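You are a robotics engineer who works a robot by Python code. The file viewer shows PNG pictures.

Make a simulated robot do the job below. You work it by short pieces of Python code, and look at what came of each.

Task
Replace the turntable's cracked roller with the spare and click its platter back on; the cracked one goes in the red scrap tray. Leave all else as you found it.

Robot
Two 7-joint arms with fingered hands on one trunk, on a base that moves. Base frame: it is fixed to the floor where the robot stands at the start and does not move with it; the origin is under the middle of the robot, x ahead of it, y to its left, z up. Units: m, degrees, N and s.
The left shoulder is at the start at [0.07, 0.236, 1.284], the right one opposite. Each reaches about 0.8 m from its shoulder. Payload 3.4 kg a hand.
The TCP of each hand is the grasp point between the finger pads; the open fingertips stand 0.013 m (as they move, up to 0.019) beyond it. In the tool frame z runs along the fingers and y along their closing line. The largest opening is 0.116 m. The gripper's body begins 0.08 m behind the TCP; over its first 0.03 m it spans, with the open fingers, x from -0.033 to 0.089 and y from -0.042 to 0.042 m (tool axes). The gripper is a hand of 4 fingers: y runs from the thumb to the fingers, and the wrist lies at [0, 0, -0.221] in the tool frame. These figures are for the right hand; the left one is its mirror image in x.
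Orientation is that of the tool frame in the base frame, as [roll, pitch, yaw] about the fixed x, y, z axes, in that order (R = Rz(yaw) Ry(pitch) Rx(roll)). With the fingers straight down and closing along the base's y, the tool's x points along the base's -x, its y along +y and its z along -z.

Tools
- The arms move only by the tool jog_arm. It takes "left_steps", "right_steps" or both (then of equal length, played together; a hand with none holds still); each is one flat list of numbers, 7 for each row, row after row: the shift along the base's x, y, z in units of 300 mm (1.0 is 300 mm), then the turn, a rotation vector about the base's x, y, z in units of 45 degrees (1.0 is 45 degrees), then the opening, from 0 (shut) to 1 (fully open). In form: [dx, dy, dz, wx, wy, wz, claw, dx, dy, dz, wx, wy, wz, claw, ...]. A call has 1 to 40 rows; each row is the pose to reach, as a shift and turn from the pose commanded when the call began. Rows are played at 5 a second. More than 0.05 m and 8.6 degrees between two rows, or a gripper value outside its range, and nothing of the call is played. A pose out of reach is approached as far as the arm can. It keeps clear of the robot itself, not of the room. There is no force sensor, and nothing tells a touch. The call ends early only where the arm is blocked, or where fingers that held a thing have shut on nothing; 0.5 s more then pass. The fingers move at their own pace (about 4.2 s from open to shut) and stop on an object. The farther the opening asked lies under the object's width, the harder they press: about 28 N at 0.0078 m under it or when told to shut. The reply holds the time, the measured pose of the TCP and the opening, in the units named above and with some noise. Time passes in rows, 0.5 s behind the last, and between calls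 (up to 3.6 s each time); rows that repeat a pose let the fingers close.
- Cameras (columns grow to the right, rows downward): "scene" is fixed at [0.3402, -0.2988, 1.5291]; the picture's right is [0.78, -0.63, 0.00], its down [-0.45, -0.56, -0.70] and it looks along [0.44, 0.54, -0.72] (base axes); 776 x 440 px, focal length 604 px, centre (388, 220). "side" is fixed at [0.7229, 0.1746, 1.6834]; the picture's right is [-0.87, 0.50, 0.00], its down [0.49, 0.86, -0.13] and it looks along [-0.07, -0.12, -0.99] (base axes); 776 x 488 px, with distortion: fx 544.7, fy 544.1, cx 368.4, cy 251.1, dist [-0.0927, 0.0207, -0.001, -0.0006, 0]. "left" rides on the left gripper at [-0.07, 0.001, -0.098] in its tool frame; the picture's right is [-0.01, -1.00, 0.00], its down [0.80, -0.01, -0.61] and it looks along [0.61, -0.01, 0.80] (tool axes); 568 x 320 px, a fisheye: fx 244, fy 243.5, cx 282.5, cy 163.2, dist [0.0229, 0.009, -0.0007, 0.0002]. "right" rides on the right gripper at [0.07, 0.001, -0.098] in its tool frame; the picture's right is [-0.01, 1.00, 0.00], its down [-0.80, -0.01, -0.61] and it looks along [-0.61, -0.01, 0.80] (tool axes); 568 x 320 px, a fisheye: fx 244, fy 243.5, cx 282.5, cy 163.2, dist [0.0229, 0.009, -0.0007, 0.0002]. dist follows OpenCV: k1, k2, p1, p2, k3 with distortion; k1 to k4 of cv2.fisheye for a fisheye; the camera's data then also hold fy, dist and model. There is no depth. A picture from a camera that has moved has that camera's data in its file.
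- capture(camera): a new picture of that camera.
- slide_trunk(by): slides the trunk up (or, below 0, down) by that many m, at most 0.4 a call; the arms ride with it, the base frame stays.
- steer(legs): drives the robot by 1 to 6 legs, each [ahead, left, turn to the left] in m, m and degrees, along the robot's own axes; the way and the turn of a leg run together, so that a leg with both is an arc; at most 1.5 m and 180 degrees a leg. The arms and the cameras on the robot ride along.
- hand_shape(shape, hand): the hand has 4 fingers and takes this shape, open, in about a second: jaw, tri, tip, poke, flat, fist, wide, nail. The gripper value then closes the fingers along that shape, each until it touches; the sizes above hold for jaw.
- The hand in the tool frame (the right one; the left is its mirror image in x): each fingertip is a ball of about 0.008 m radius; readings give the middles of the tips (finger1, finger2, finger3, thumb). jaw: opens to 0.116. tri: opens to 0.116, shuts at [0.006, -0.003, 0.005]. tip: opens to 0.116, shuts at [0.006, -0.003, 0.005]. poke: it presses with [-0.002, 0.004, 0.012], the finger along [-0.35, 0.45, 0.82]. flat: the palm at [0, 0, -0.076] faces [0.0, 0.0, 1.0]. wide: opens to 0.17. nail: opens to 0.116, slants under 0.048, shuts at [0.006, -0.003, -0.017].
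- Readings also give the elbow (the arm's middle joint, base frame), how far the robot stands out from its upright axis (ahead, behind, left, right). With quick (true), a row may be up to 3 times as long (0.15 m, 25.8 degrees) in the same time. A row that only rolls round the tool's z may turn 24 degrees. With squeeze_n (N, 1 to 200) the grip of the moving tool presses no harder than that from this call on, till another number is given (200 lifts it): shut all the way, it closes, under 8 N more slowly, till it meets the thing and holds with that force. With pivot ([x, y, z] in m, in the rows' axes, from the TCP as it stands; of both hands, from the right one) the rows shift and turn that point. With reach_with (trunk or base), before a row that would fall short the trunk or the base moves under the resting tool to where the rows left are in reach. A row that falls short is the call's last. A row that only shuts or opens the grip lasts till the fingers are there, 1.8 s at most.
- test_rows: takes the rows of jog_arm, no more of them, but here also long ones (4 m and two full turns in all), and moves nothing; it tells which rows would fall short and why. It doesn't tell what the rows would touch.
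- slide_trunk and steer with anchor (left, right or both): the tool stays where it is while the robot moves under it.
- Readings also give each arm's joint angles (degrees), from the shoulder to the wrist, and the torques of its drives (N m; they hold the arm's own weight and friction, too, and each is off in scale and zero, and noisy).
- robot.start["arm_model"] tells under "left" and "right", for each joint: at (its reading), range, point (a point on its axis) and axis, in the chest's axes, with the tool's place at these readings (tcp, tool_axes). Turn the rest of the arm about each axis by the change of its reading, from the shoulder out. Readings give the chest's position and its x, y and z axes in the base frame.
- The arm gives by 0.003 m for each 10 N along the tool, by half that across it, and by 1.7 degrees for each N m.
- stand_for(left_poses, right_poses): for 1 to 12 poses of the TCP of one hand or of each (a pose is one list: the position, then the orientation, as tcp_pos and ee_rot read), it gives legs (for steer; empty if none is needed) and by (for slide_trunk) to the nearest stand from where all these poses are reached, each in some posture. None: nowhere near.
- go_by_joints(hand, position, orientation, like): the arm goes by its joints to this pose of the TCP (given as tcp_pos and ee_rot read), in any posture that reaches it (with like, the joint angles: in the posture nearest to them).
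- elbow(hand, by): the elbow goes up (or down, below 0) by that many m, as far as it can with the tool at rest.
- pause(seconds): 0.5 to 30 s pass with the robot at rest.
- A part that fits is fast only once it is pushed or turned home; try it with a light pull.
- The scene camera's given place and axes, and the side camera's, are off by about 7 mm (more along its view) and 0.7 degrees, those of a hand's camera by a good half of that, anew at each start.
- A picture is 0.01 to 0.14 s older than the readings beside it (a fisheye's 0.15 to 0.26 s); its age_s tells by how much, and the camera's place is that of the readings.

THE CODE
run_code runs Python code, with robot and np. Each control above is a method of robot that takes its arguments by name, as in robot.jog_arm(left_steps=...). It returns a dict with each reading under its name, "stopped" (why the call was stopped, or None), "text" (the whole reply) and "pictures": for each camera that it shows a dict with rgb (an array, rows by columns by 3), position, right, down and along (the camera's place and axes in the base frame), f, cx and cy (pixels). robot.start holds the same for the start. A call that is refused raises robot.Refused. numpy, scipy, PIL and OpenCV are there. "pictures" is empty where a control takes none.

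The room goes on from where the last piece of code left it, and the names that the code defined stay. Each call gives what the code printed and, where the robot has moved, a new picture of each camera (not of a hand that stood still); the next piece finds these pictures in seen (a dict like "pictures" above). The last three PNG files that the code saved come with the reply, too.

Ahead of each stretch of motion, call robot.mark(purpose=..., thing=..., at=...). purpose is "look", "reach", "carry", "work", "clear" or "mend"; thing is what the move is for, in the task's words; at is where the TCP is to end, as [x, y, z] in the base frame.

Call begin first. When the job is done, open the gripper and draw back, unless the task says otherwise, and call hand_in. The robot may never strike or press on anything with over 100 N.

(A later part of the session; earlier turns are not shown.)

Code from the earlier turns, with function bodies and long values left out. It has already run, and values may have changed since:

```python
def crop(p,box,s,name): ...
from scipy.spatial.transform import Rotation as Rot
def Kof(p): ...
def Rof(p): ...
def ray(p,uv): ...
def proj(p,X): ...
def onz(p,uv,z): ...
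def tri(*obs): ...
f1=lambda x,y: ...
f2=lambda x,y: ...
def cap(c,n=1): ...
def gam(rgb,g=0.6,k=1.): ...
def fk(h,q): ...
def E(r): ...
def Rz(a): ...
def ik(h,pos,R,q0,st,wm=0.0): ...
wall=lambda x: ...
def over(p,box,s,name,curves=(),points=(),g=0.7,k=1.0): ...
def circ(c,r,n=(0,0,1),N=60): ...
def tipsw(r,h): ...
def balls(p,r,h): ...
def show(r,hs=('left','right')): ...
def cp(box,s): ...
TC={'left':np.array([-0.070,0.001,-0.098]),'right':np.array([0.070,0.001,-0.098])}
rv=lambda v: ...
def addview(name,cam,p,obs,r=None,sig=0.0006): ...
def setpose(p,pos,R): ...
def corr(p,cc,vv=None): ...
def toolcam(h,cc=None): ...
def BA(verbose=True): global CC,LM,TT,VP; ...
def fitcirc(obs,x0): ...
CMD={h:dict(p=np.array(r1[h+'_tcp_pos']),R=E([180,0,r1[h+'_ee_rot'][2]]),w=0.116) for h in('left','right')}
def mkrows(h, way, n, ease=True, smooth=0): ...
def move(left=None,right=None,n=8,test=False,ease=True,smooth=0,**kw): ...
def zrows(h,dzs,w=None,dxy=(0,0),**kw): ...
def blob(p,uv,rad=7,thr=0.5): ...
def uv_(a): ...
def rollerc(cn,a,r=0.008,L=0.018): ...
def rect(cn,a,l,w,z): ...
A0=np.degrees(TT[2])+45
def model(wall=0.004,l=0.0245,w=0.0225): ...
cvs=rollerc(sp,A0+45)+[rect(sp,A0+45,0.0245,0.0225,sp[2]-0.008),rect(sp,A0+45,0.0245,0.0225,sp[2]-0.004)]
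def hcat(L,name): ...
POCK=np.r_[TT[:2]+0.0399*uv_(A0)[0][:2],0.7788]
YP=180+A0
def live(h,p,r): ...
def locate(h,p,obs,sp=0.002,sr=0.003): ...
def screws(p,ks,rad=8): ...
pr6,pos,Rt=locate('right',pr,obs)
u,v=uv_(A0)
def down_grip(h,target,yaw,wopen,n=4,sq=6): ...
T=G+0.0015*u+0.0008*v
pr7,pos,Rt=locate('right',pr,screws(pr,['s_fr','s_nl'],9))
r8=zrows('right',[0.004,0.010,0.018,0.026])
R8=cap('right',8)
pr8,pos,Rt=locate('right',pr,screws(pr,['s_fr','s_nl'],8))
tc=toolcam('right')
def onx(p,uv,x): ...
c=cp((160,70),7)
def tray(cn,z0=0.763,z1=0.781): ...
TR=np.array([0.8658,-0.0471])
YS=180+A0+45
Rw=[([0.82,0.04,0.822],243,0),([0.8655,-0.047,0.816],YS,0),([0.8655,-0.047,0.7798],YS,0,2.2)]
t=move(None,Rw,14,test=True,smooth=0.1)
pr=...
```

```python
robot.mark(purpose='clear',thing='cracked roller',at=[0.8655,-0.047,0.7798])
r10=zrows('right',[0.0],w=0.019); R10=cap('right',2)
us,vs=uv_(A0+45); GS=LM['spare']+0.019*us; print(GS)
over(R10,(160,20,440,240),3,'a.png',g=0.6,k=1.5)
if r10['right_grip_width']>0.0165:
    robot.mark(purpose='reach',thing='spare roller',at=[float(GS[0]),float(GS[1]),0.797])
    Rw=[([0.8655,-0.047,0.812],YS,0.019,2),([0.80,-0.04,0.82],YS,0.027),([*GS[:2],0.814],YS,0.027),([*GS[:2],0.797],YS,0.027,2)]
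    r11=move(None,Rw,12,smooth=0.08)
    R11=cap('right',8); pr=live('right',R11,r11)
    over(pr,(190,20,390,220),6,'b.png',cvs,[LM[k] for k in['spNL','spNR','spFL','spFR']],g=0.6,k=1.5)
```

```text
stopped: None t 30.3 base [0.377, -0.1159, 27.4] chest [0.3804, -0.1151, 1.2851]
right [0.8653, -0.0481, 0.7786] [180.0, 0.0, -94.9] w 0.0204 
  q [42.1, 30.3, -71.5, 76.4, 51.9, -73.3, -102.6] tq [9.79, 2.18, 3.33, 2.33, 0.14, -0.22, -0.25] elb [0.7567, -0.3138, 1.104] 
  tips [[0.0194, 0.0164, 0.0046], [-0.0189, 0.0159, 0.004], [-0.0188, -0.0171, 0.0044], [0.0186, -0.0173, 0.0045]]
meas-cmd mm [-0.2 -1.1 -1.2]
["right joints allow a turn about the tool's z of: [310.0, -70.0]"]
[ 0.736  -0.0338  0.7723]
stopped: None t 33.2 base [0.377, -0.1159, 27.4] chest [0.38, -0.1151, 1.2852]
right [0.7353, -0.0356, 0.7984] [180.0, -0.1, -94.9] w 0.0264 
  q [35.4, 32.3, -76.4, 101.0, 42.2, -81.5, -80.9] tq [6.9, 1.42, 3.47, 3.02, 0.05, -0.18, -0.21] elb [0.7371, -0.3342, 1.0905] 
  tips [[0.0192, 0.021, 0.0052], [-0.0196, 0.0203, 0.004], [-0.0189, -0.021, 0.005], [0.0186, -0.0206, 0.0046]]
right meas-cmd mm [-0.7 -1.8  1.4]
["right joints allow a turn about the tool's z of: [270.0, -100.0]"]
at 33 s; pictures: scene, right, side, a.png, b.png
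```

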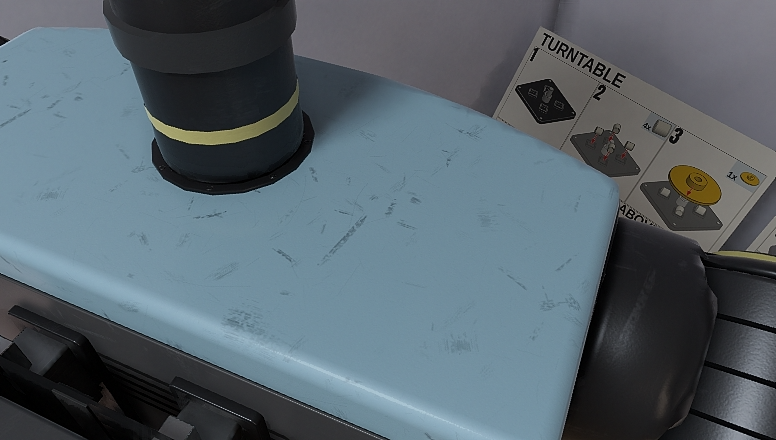

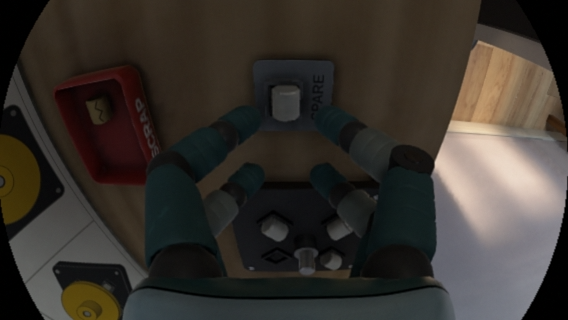

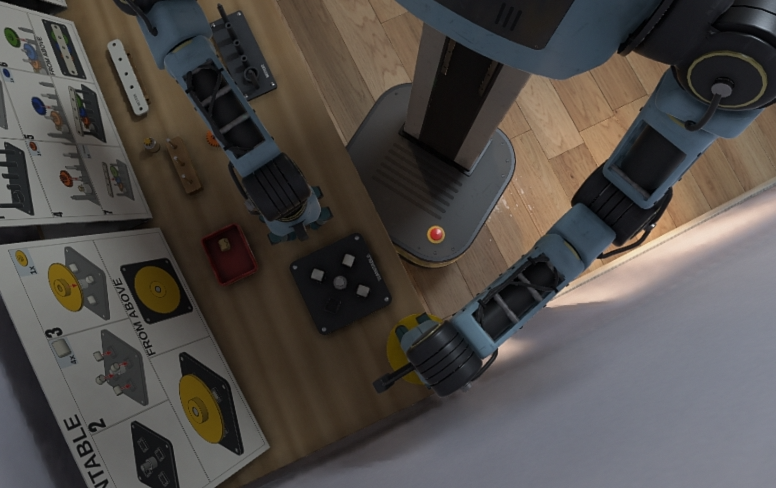

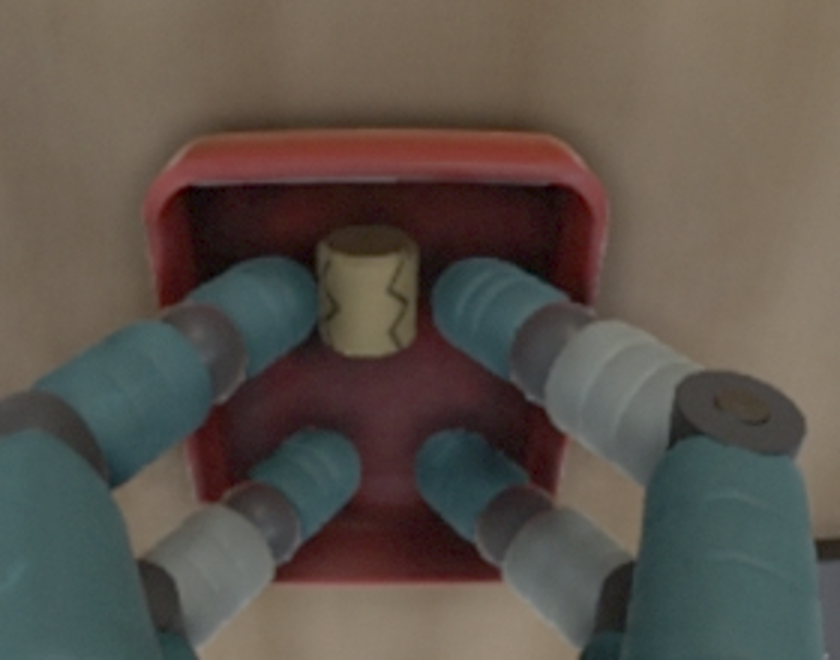

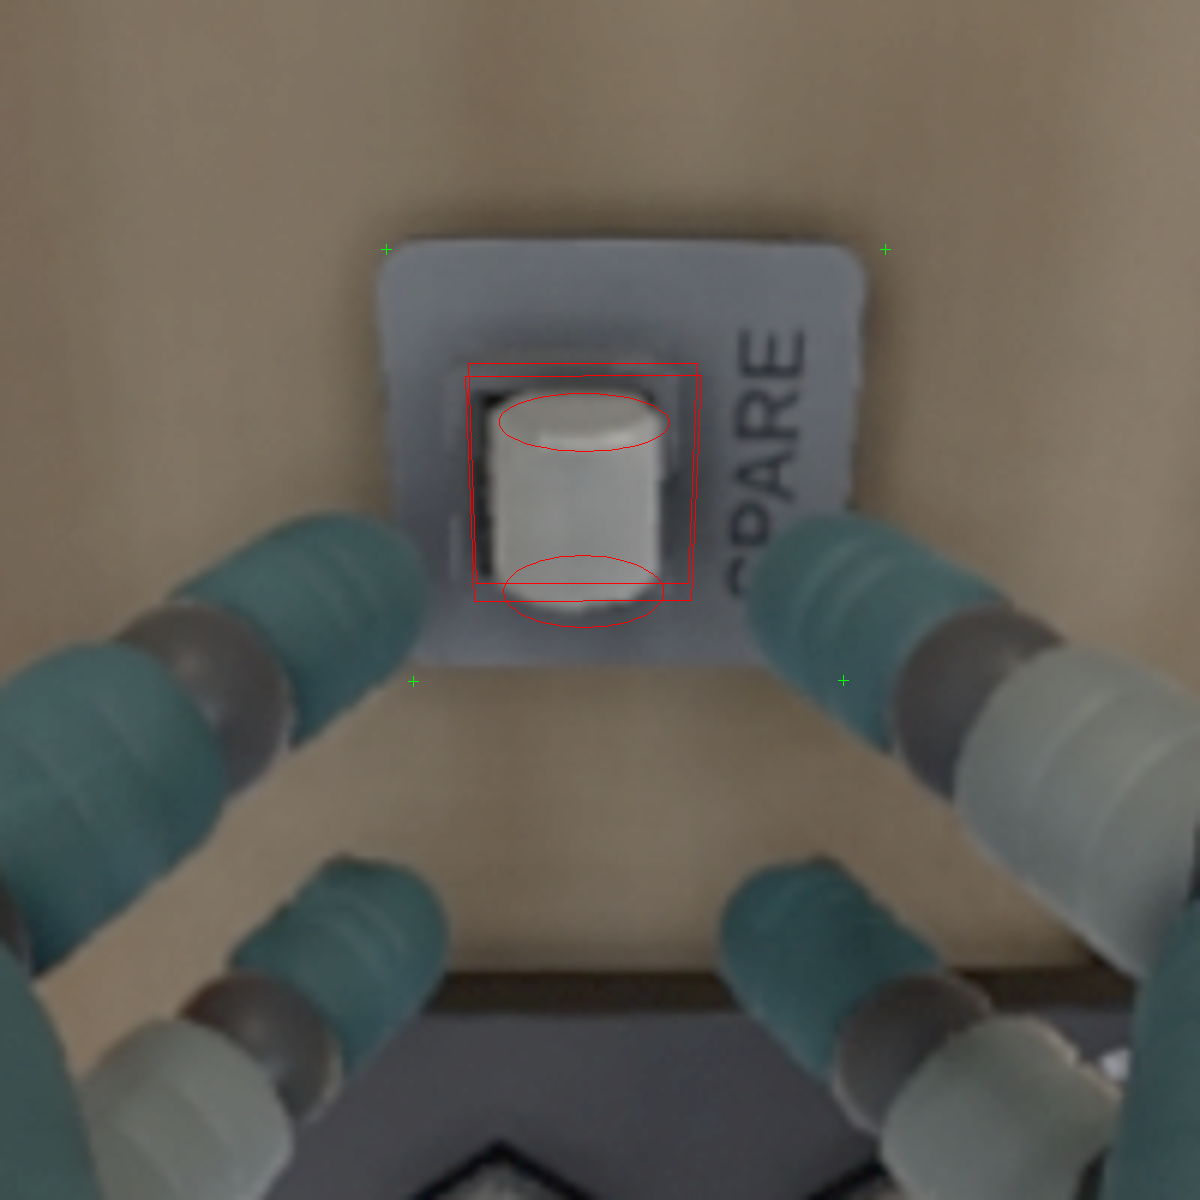

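```python
c=cp((190,20),6)
print(onz(pr,[c(379,300),c(866,300),c(620,239),c(620,665)],0.7638))
c2=cp((170,50),5); print(onz(VP['R2'],[c2(489,300),c2(740,300),c2(620,189),c2(610,416)],0.7638))
X=onz(pr,c(576,499),0.7718); Rt=Rof(pr)@Rof(tc).T; pos=pr['position']-Rt@tc['position']; print(X,pos,Rt.T@(X-pos))
c6=cp((190,0),6); X6=onz(pr6,c6(596,632),0.7788); Rt6=Rof(pr6)@Rof(tc).T; print(Rt6.T@(X6-(pr6['position']-Rt6@tc['position'])))
X7=onz(pr7,c(572,578),0.7788); Rt7=Rof(pr7)@Rof(tc).T; print(Rt7.T@(X7-(pr7['position']-Rt7@tc['position'])))
over(pr,(230,175,390,285),7,'a.png',model(),[LM['post'],LM['s_nr'],LM['s_fl']],g=0.6,k=1.5)
```

```text
[[ 0.7526 -0.0732  0.7638]
 [ 0.7054 -0.0696  0.7638]
 [ 0.729  -0.077   0.7638]
 [ 0.7322 -0.0299  0.7638]]
[[ 0.7532 -0.0546  0.7638]
 [ 0.7046 -0.0531  0.7638]
 [ 0.7275 -0.0765  0.7638]
 [ 0.7303 -0.0275  0.7638]]
[ 0.7352 -0.0535  0.7718] [ 0.7361 -0.0351  0.7988] [ 0.0183 -0.0007  0.0271]
[0.0169 0.0013 0.0271]
[ 0.0199 -0.0011  0.0063]
at 33 s; pictures: a.png
```

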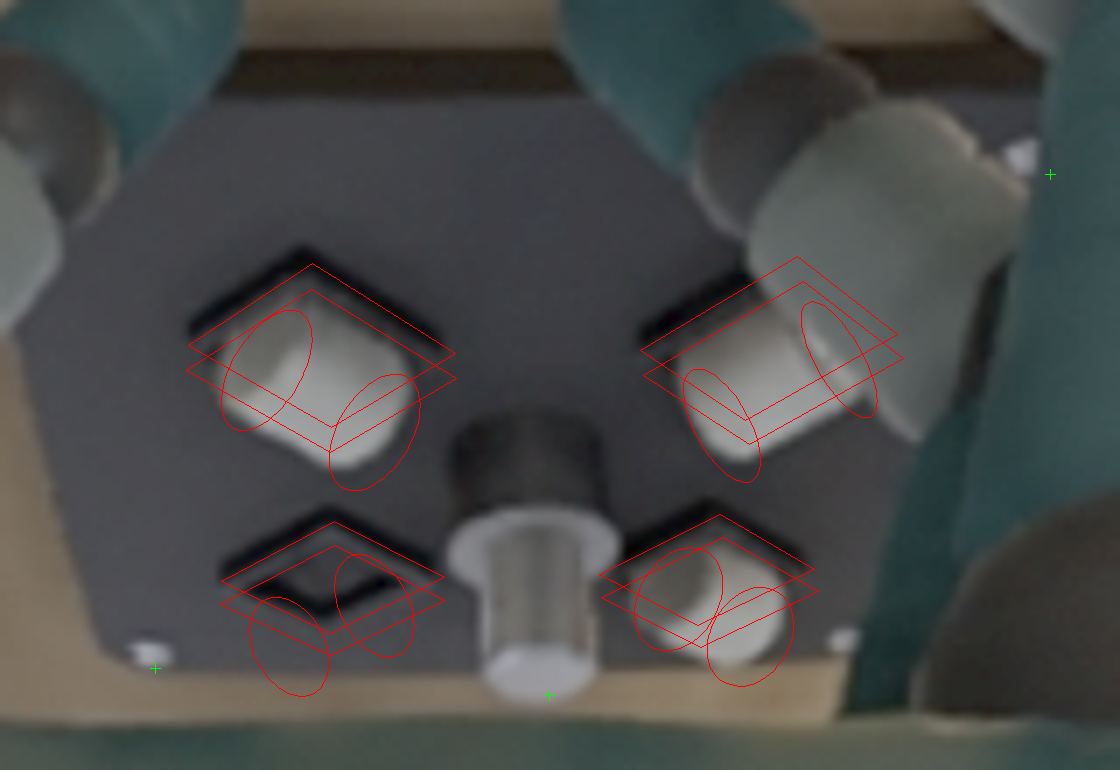

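```python
c7=cp((230,175),7)
obs={'post':c7(538,673),'s_fl':c7(149,654),'s_nl':c7(849,640),'rolNL':c7(707,613),'spare':c(576,499),'spFR':c(377,241),'spNR':c(870,245)}
pr11,pos,Rt=locate('right',pr,obs,0.002,0.002)
X=onz(pr11,c(576,499),0.7718); print(X,Rt.T@(X-pos))
print(onz(pr11,[c(379,300),c(866,300),c(620,239),c(620,665)],0.7638))
print(onz(pr11,[c(490,490),c(663,490)],0.7718), onz(pr6,[c6(508,620),c6(684,620)],0.7788))
print(R11['position'],np.array(r11['right_tcp_pos'])+E(r11['right_ee_rot'])@TC['right'],Rot.from_matrix(Rof(pr)@Rof(tc).T).as_euler('xyz',degrees=True))
```

```text
right tcp by cam [ 0.735  -0.0351  0.8016] [179.96  -0.14 -94.8 ] res [[0.2, 0.6], [0.1, -0.1], [-0.2, 0.0], [-0.4, -1.5], [-0.5, -0.4], [0.4, 0.5], [-0.0, -0.4]]
[ 0.7342 -0.0522  0.7718] [ 0.0171 -0.0007  0.0298]
[[ 0.752  -0.0724  0.7638]
 [ 0.7039 -0.0687  0.7638]
 [ 0.7279 -0.0763  0.7638]
 [ 0.7311 -0.0283  0.7638]]
[[ 0.7426 -0.0539  0.7718]
 [ 0.7255 -0.0525  0.7718]] [[0.7621 0.1069 0.7788]
 [0.7511 0.1199 0.7788]]
[ 0.7302 -0.104   0.8975] [ 0.7283 -0.1051  0.8965] [179.9519  -0.1536 -94.8268]
at 33 s; pictures: none, as the robot has not moved
```

```python
T=CMD['right']['p']+Rt@np.array([-0.0016,-0.0006,0]); T[2]=CMD['right']['p'][2]-0.0215
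robot.mark(purpose='reach',thing='spare roller',at=[float(T[0]),float(T[1]),0.778])
r12=move(None,[(T,YS,0.027)],4)
R12=cap('right',8); pr=live('right',R12,r12)
over(pr,(190,20,390,220),6,'a.png',rollerc(X,A0+45),[LM[k] for k in['spNL','spNR','spFL','spFR']],g=0.6,k=1.5)
over(pr,(230,185,390,295),7,'b.png',model(),[LM['post'],LM['s_nr'],LM['s_fl']],g=0.6,k=1.5)
```

```text
stopped: None t 34.4 base [0.377, -0.1159, 27.3] chest [0.3784, -0.1149, 1.283]
right [0.7337, -0.0336, 0.7766] [179.9, -0.2, -94.8] w 0.0265 
  q [34.5, 30.3, -77.3, 96.3, 41.1, -78.5, -82.1] tq [7.27, 0.58, 2.81, 2.36, -0.07, 0.17, -0.17] elb [0.7322, -0.3247, 1.0804] 
  tips [[0.0191, 0.0215, 0.0041], [-0.0196, 0.0203, 0.004], [-0.0189, -0.021, 0.005], [0.0186, -0.0206, 0.0046]]
right meas-cmd mm [-3.  -1.4  1.1]
["right joints allow a turn about the tool's z of: [270.0, -100.0]"]
at 34 s; pictures: scene, right, side, a.png, b.png
```

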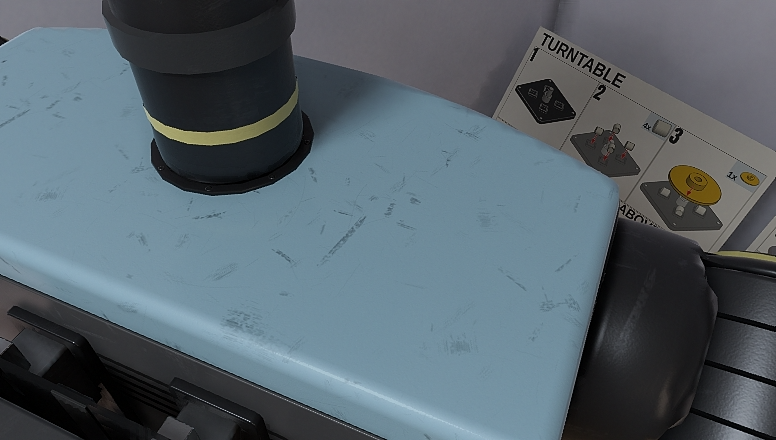

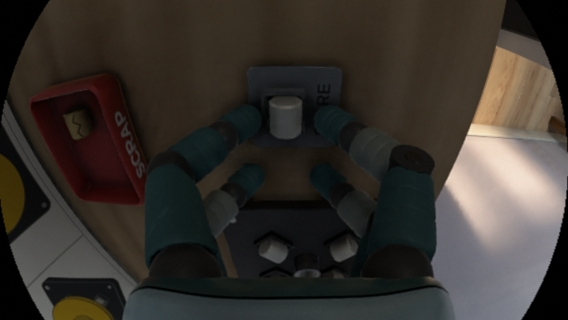

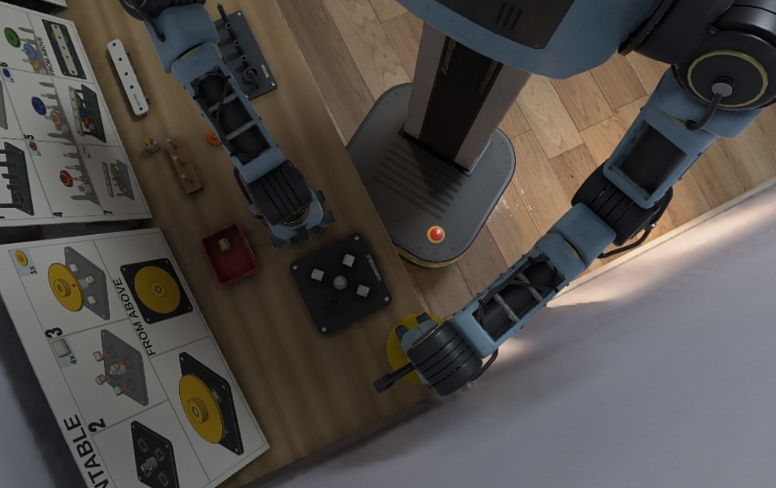

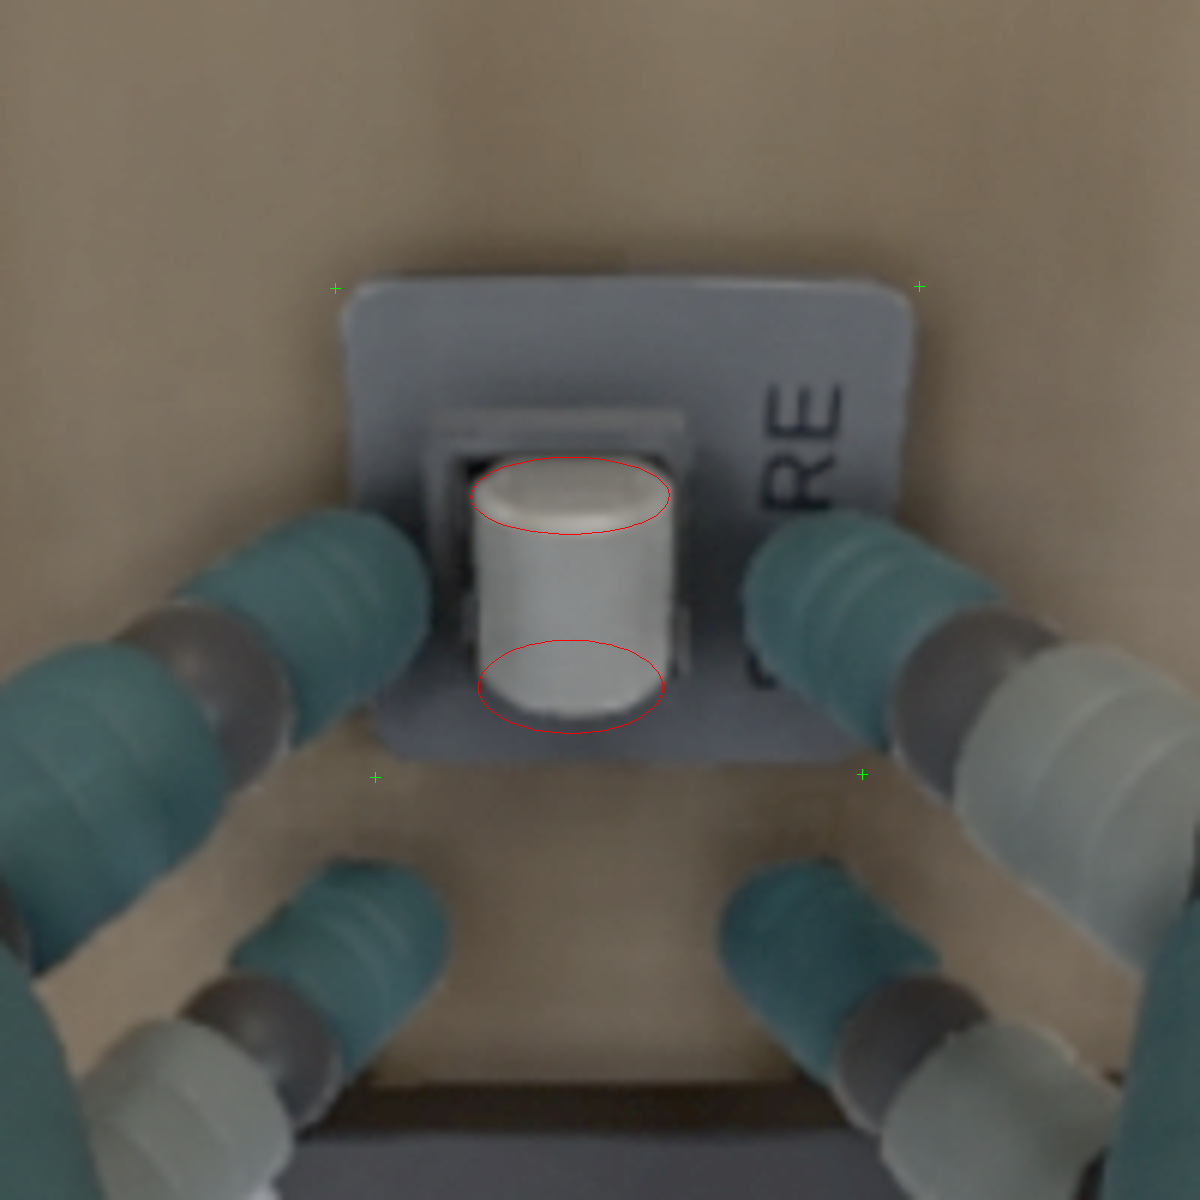

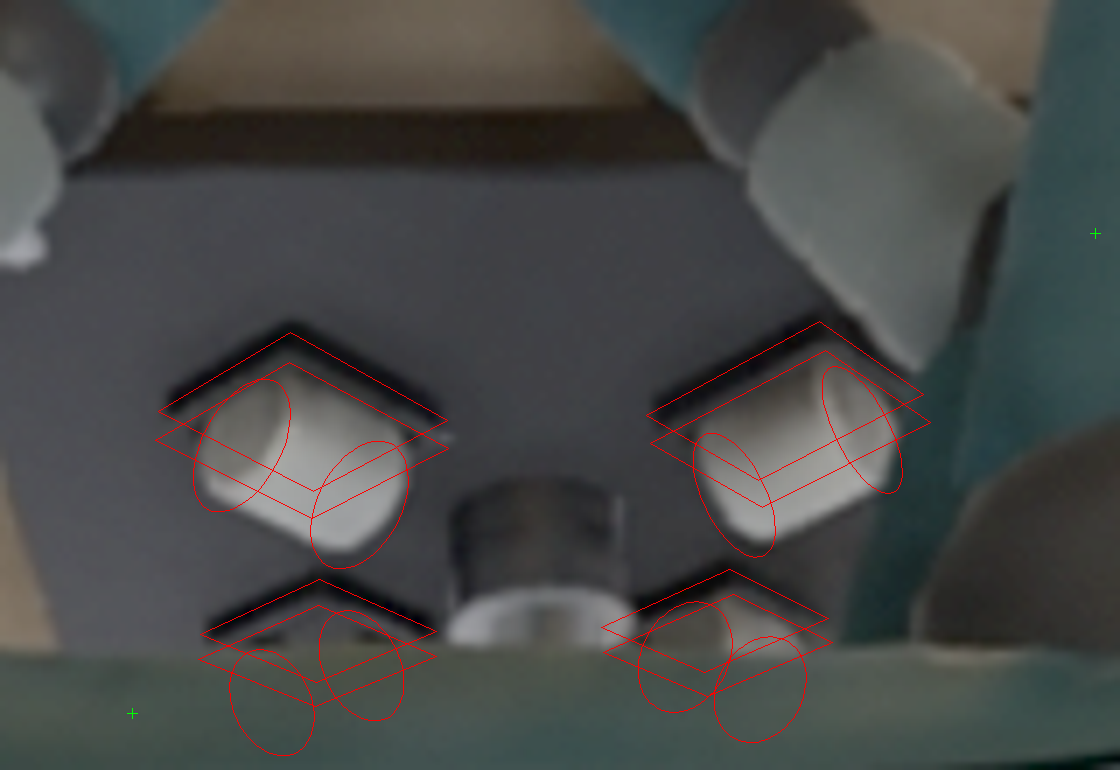

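```python
r13=zrows('right',[0.0],w=0.0,squeeze_n=6); R13=cap('right',4)
over(R13,(190,20,390,220),5,'a.png',g=0.6,k=1.5)
if 0.007<r13['right_grip_width']<0.0145:
    robot.mark(purpose='carry',thing='spare roller',at=[float(T[0]),float(T[1]),0.804])
    r14=zrows('right',[0.004,0.010,0.018,0.026]); R14=cap('right',8)
    over(R14,(190,20,390,220),6,'b.png',g=0.6,k=1.5)
```

```text
stopped: None t 36.3 base [0.377, -0.1159, 27.4] chest [0.378, -0.1144, 1.2828]
right [0.7337, -0.032, 0.7772] [179.9, -0.2, -94.9] w 0.0144 
  q [34.5, 30.3, -77.3, 96.2, 41.2, -78.5, -82.0] tq [6.97, 2.44, 2.88, 2.12, -0.36, -0.29, -0.23] elb [0.7322, -0.3247, 1.0804] 
  tips [[0.0192, 0.0109, 0.0043], [-0.0189, 0.0085, 0.0036], [-0.0202, -0.0041, 0.0043], [0.019, -0.0185, 0.0037]]
meas-cmd mm [-3.   0.2  1.7]
["right joints allow a turn about the tool's z of: [260.0, -100.0]"]
stopped: None t 37.6 base [0.3771, -0.1159, 27.4] chest [0.3786, -0.1156, 1.2843]
right [0.7365, -0.036, 0.8003] [180.0, -0.1, -94.9] w 0.0124 
  q [35.5, 32.6, -76.2, 101.4, 42.4, -81.6, -80.9] tq [7.75, 1.37, 3.63, 3.53, 0.19, -0.28, -0.15] elb [0.736, -0.3368, 1.0854] 
  tips [[0.0189, 0.0081, 0.0041], [-0.0189, 0.0085, 0.0036], [-0.0202, -0.0041, 0.0043], [0.019, -0.0185, 0.0037]]
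meas-cmd mm [-0.2 -3.8 -1.2]
["right joints allow a turn about the tool's z of: [270.0, -100.0]"]
at 38 s; pictures: scene, right, side, a.png, b.png
```

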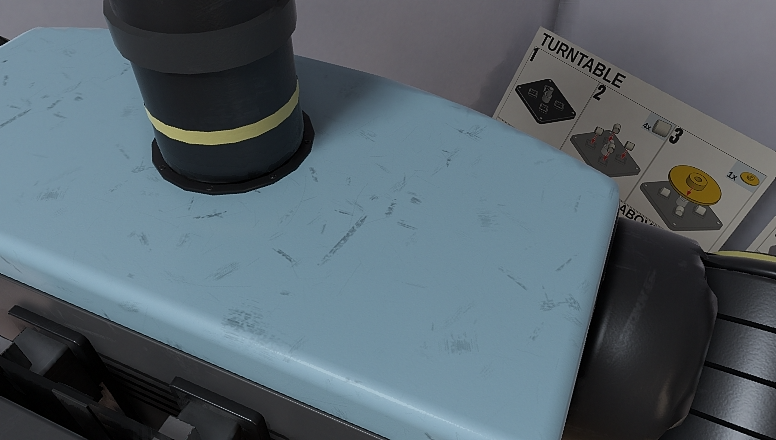

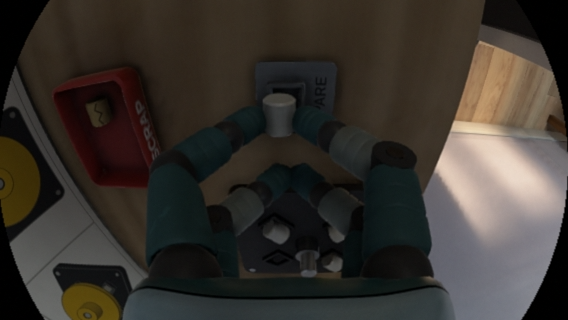

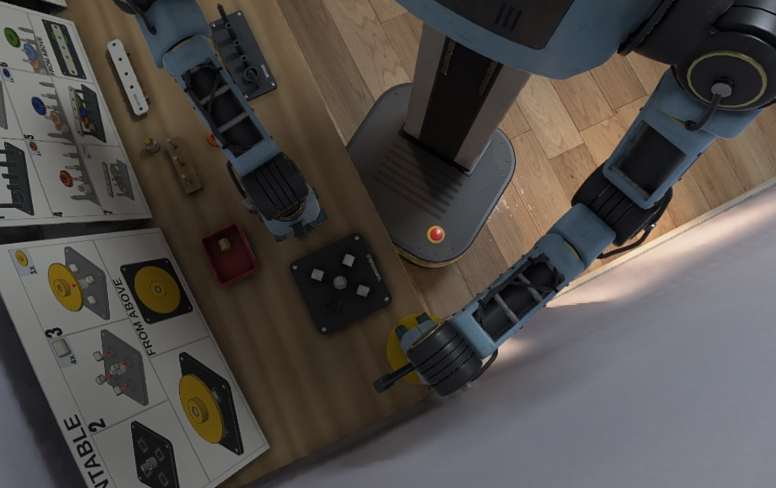

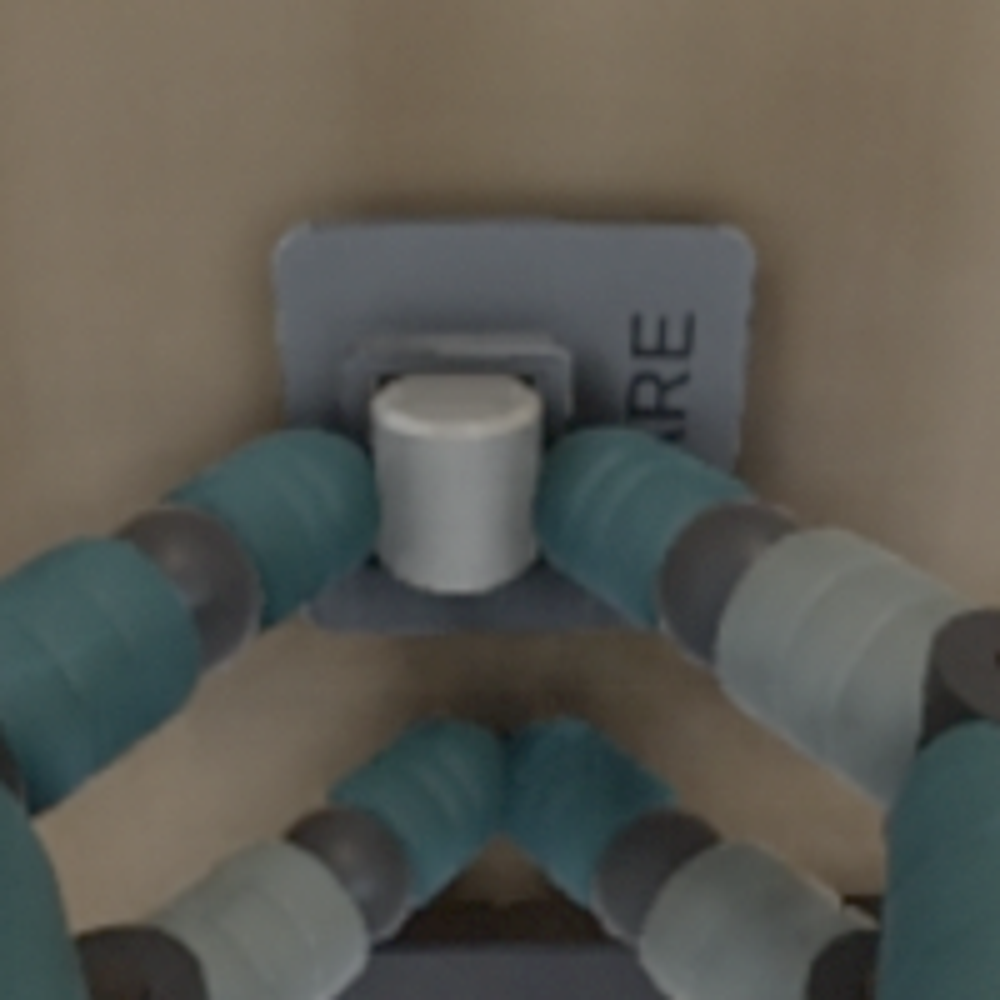

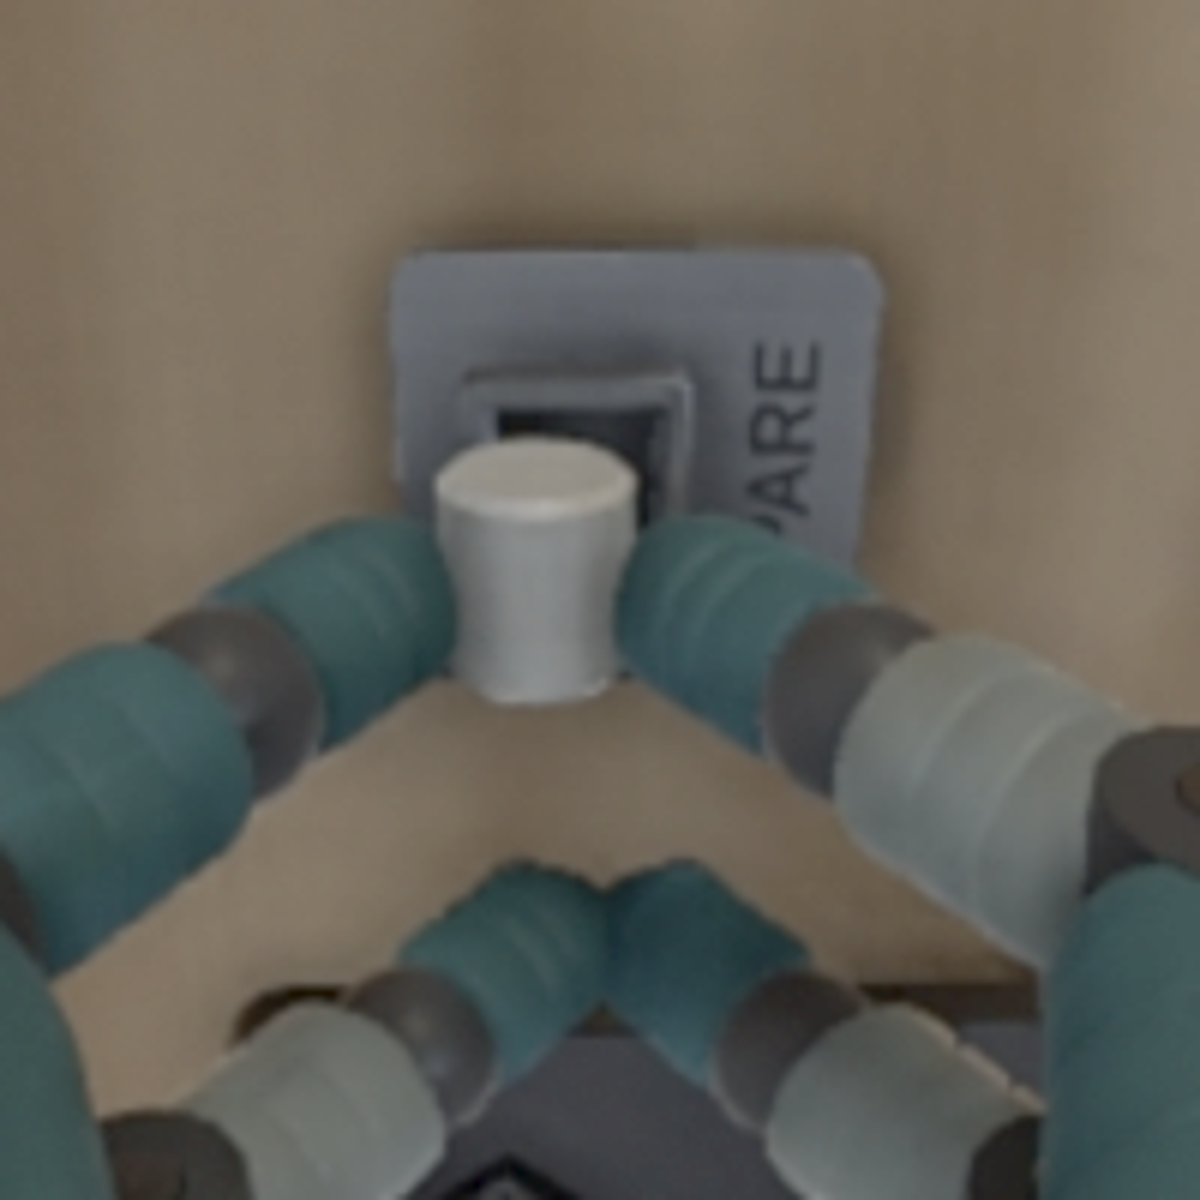

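```python
RT=onz(tc,c(537,570),0.0066); print(RT)
G2=POCK-E([180,0,YP])@RT; print(G2)
off=np.array([0.0004,0.0006,0.0014])
A=G2+off; A[2]=0.7985
robot.mark(purpose='carry',thing='spare roller',at=[float(G2[0]),float(G2[1]),0.797])
Rw=[([0.742,-0.015,0.832],YS-4,0),([0.765,0.06,0.838],238,0),([A[0],A[1],0.826],YP,0),(A,YP,0,2.2)]
r15=move(None,Rw,14,smooth=0.09)
R15=cap('right',8); L15=cap('left',6); pr=live('right',R15,r15)
pr15,pos,Rt=locate('right',pr,screws(pr,['s_fr','s_nl'],9))
over(pr15,(190,20,390,220),6,'a.png',model()+rollerc(pos+Rt@RT,A0),g=0.6,k=1.8); over(L15,(385,0,568,150),7,'b.png',g=0.6)
print(pos+Rt@RT-POCK)
```

```text
[ 0.0206 -0.0041  0.0066]
[0.7703 0.1304 0.7854]
stopped: None t 40.8 base [0.377, -0.1159, 27.4] chest [0.3789, -0.1149, 1.2849]
right [0.7711, 0.1306, 0.7993] [179.8, 0.0, -139.7] w 0.0124 
  q [44.0, -5.2, -66.8, 51.8, 38.5, -79.5, -50.8] tq [9.59, -4.03, 2.44, 3.08, 0.05, -0.18, -0.22] elb [0.6969, -0.1562, 1.0975] 
  tips [[0.0189, 0.0081, 0.0041], [-0.0189, 0.0085, 0.0036], [-0.0202, -0.0041, 0.0043], [0.019, -0.0185, 0.0037]]
right meas-cmd mm [ 0.4 -0.4  0.8]
["right joints allow a turn about the tool's z of: [140.0, -130.0]"]
right tcp by cam [0.7716 0.1307 0.8003] [ 179.76    0.02 -139.8 ] res [[-0.0, -0.0], [0.0, 0.0]]
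[0.0012 0.0003 0.0149]
at 41 s; pictures: scene, right, side, a.png, b.png
```

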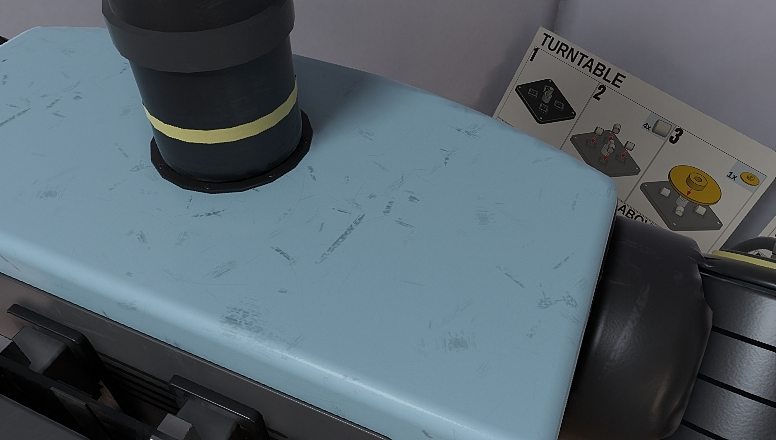

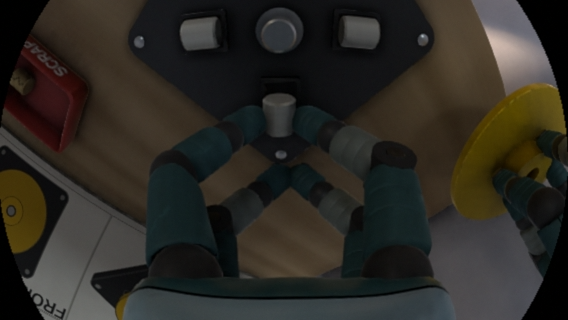

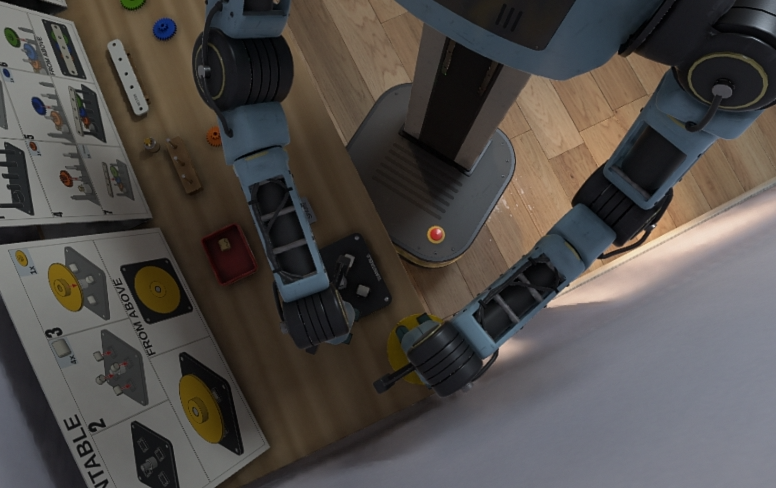

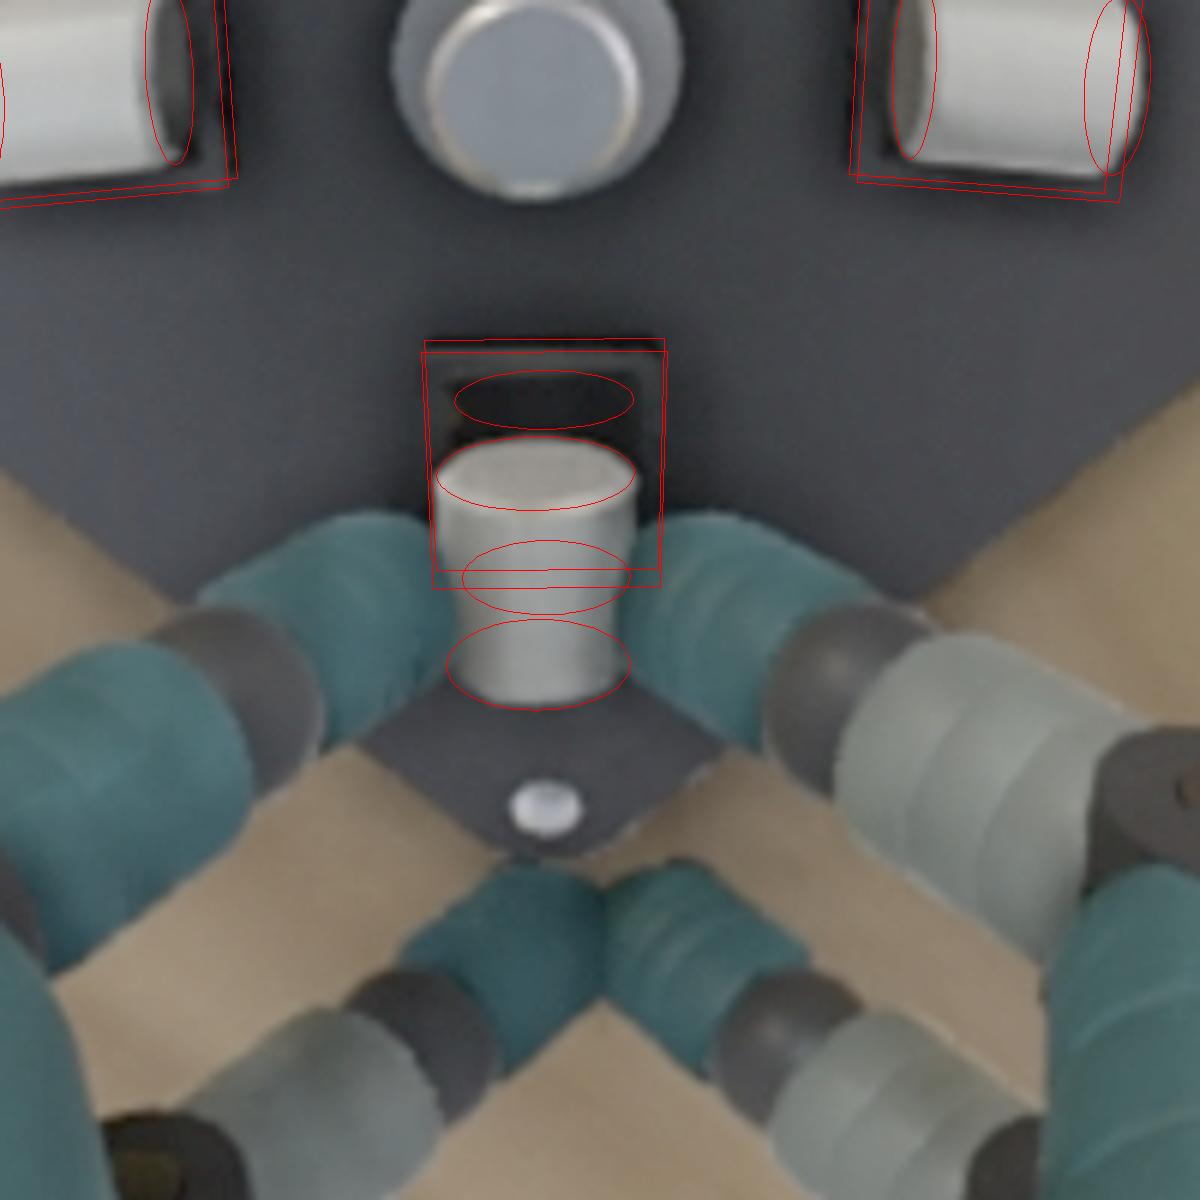

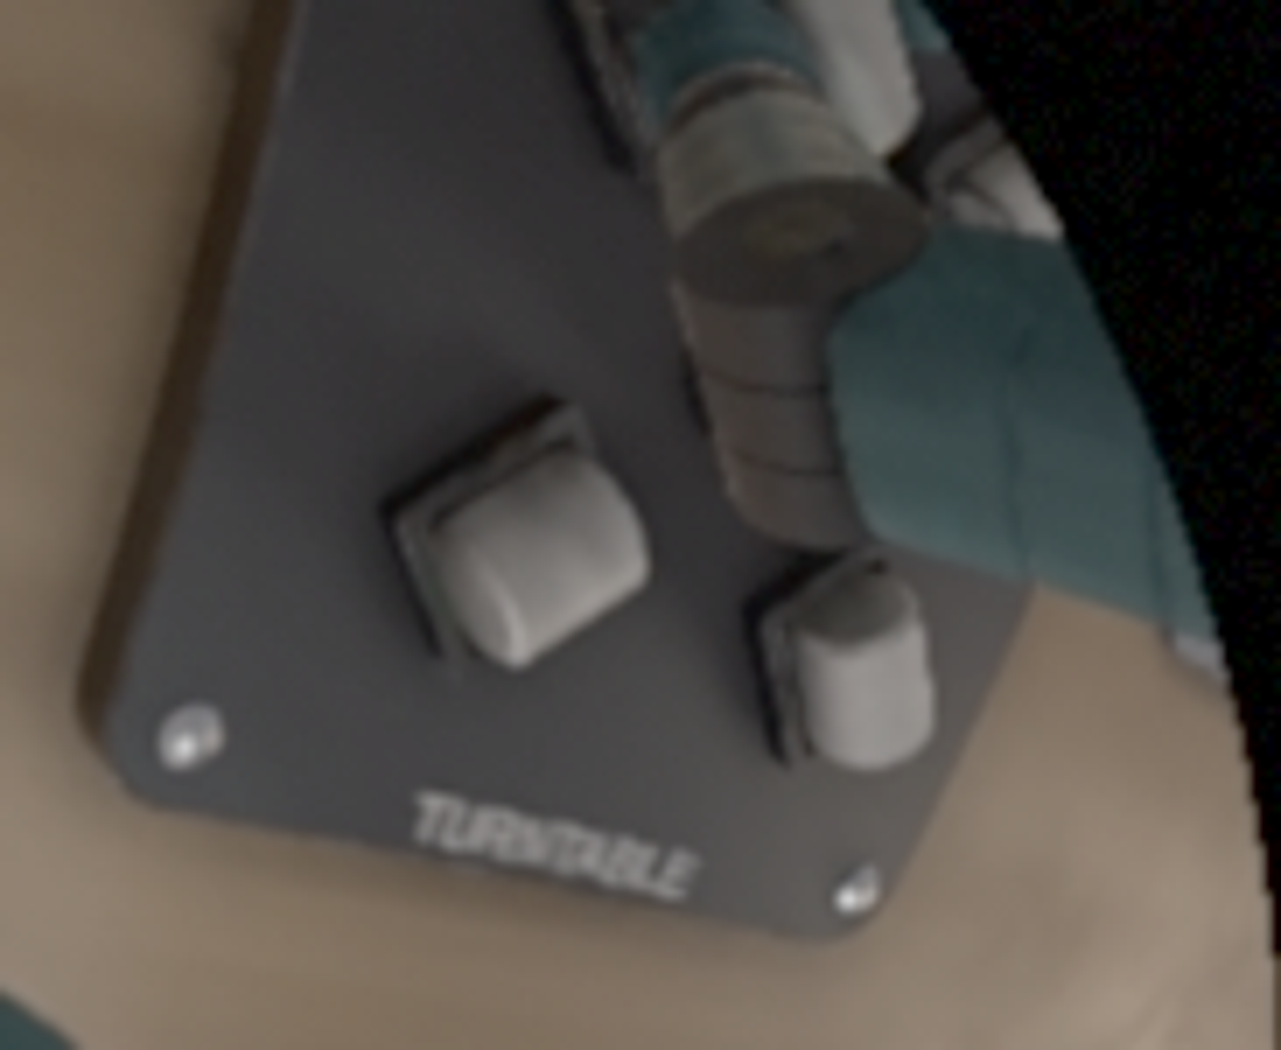

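```python
robot.mark(purpose='carry',thing='spare roller',at=[float(x) for x in G2])
def chk(r,name='a.png'):
    Rr=cap('right',8); pr=live('right',Rr,r); q,pos,Rt=locate('right',pr,screws(pr,['s_fr','s_nl'],9))
    e=pos+Rt@RT-POCK; print('err',e,'radial',e@u,'tang',e@v)
    over(q,(240,65,320,150),13,name,[rect(POCK,A0,0.0245,0.0225,0.7748),rect(POCK,A0,0.0195,0.0175,0.7748)],g=0.6,k=2.2); return q,e
r16=move(None,[(CMD['right']['p']+[-0.0012,-0.0005,-0.009],YP,0)],3)
pr16,e=chk(r16)
```

```text
stopped: None t 41.9 base [0.377, -0.1159, 27.4] chest [0.3789, -0.1149, 1.2848]
right [0.7698, 0.129, 0.79] [179.9, 0.1, -139.7] w 0.0121 
  q [43.5, -5.8, -67.0, 50.2, 38.2, -78.0, -51.2] tq [9.72, -3.98, 2.31, 3.2, 0.07, -0.16, -0.2] elb [0.6948, -0.1562, 1.0975] 
  tips [[0.0189, 0.01, 0.0045], [-0.0189, 0.0085, 0.0036], [-0.0202, -0.0041, 0.0043], [0.019, -0.0185, 0.0037]]
right meas-cmd mm [ 0.3 -1.5  0.5]
["right joints allow a turn about the tool's z of: [140.0, -130.0]"]
right tcp by cam [0.77   0.1301 0.7908] [ 179.81    0.02 -139.79] res [[-0.0, -0.0], [0.0, 0.0]]
err [-0.0003 -0.0003  0.0054] radial -0.00045444301015440494 tang -3.5228930107530026e-05
at 42 s; pictures: scene, right, side, a.png
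```

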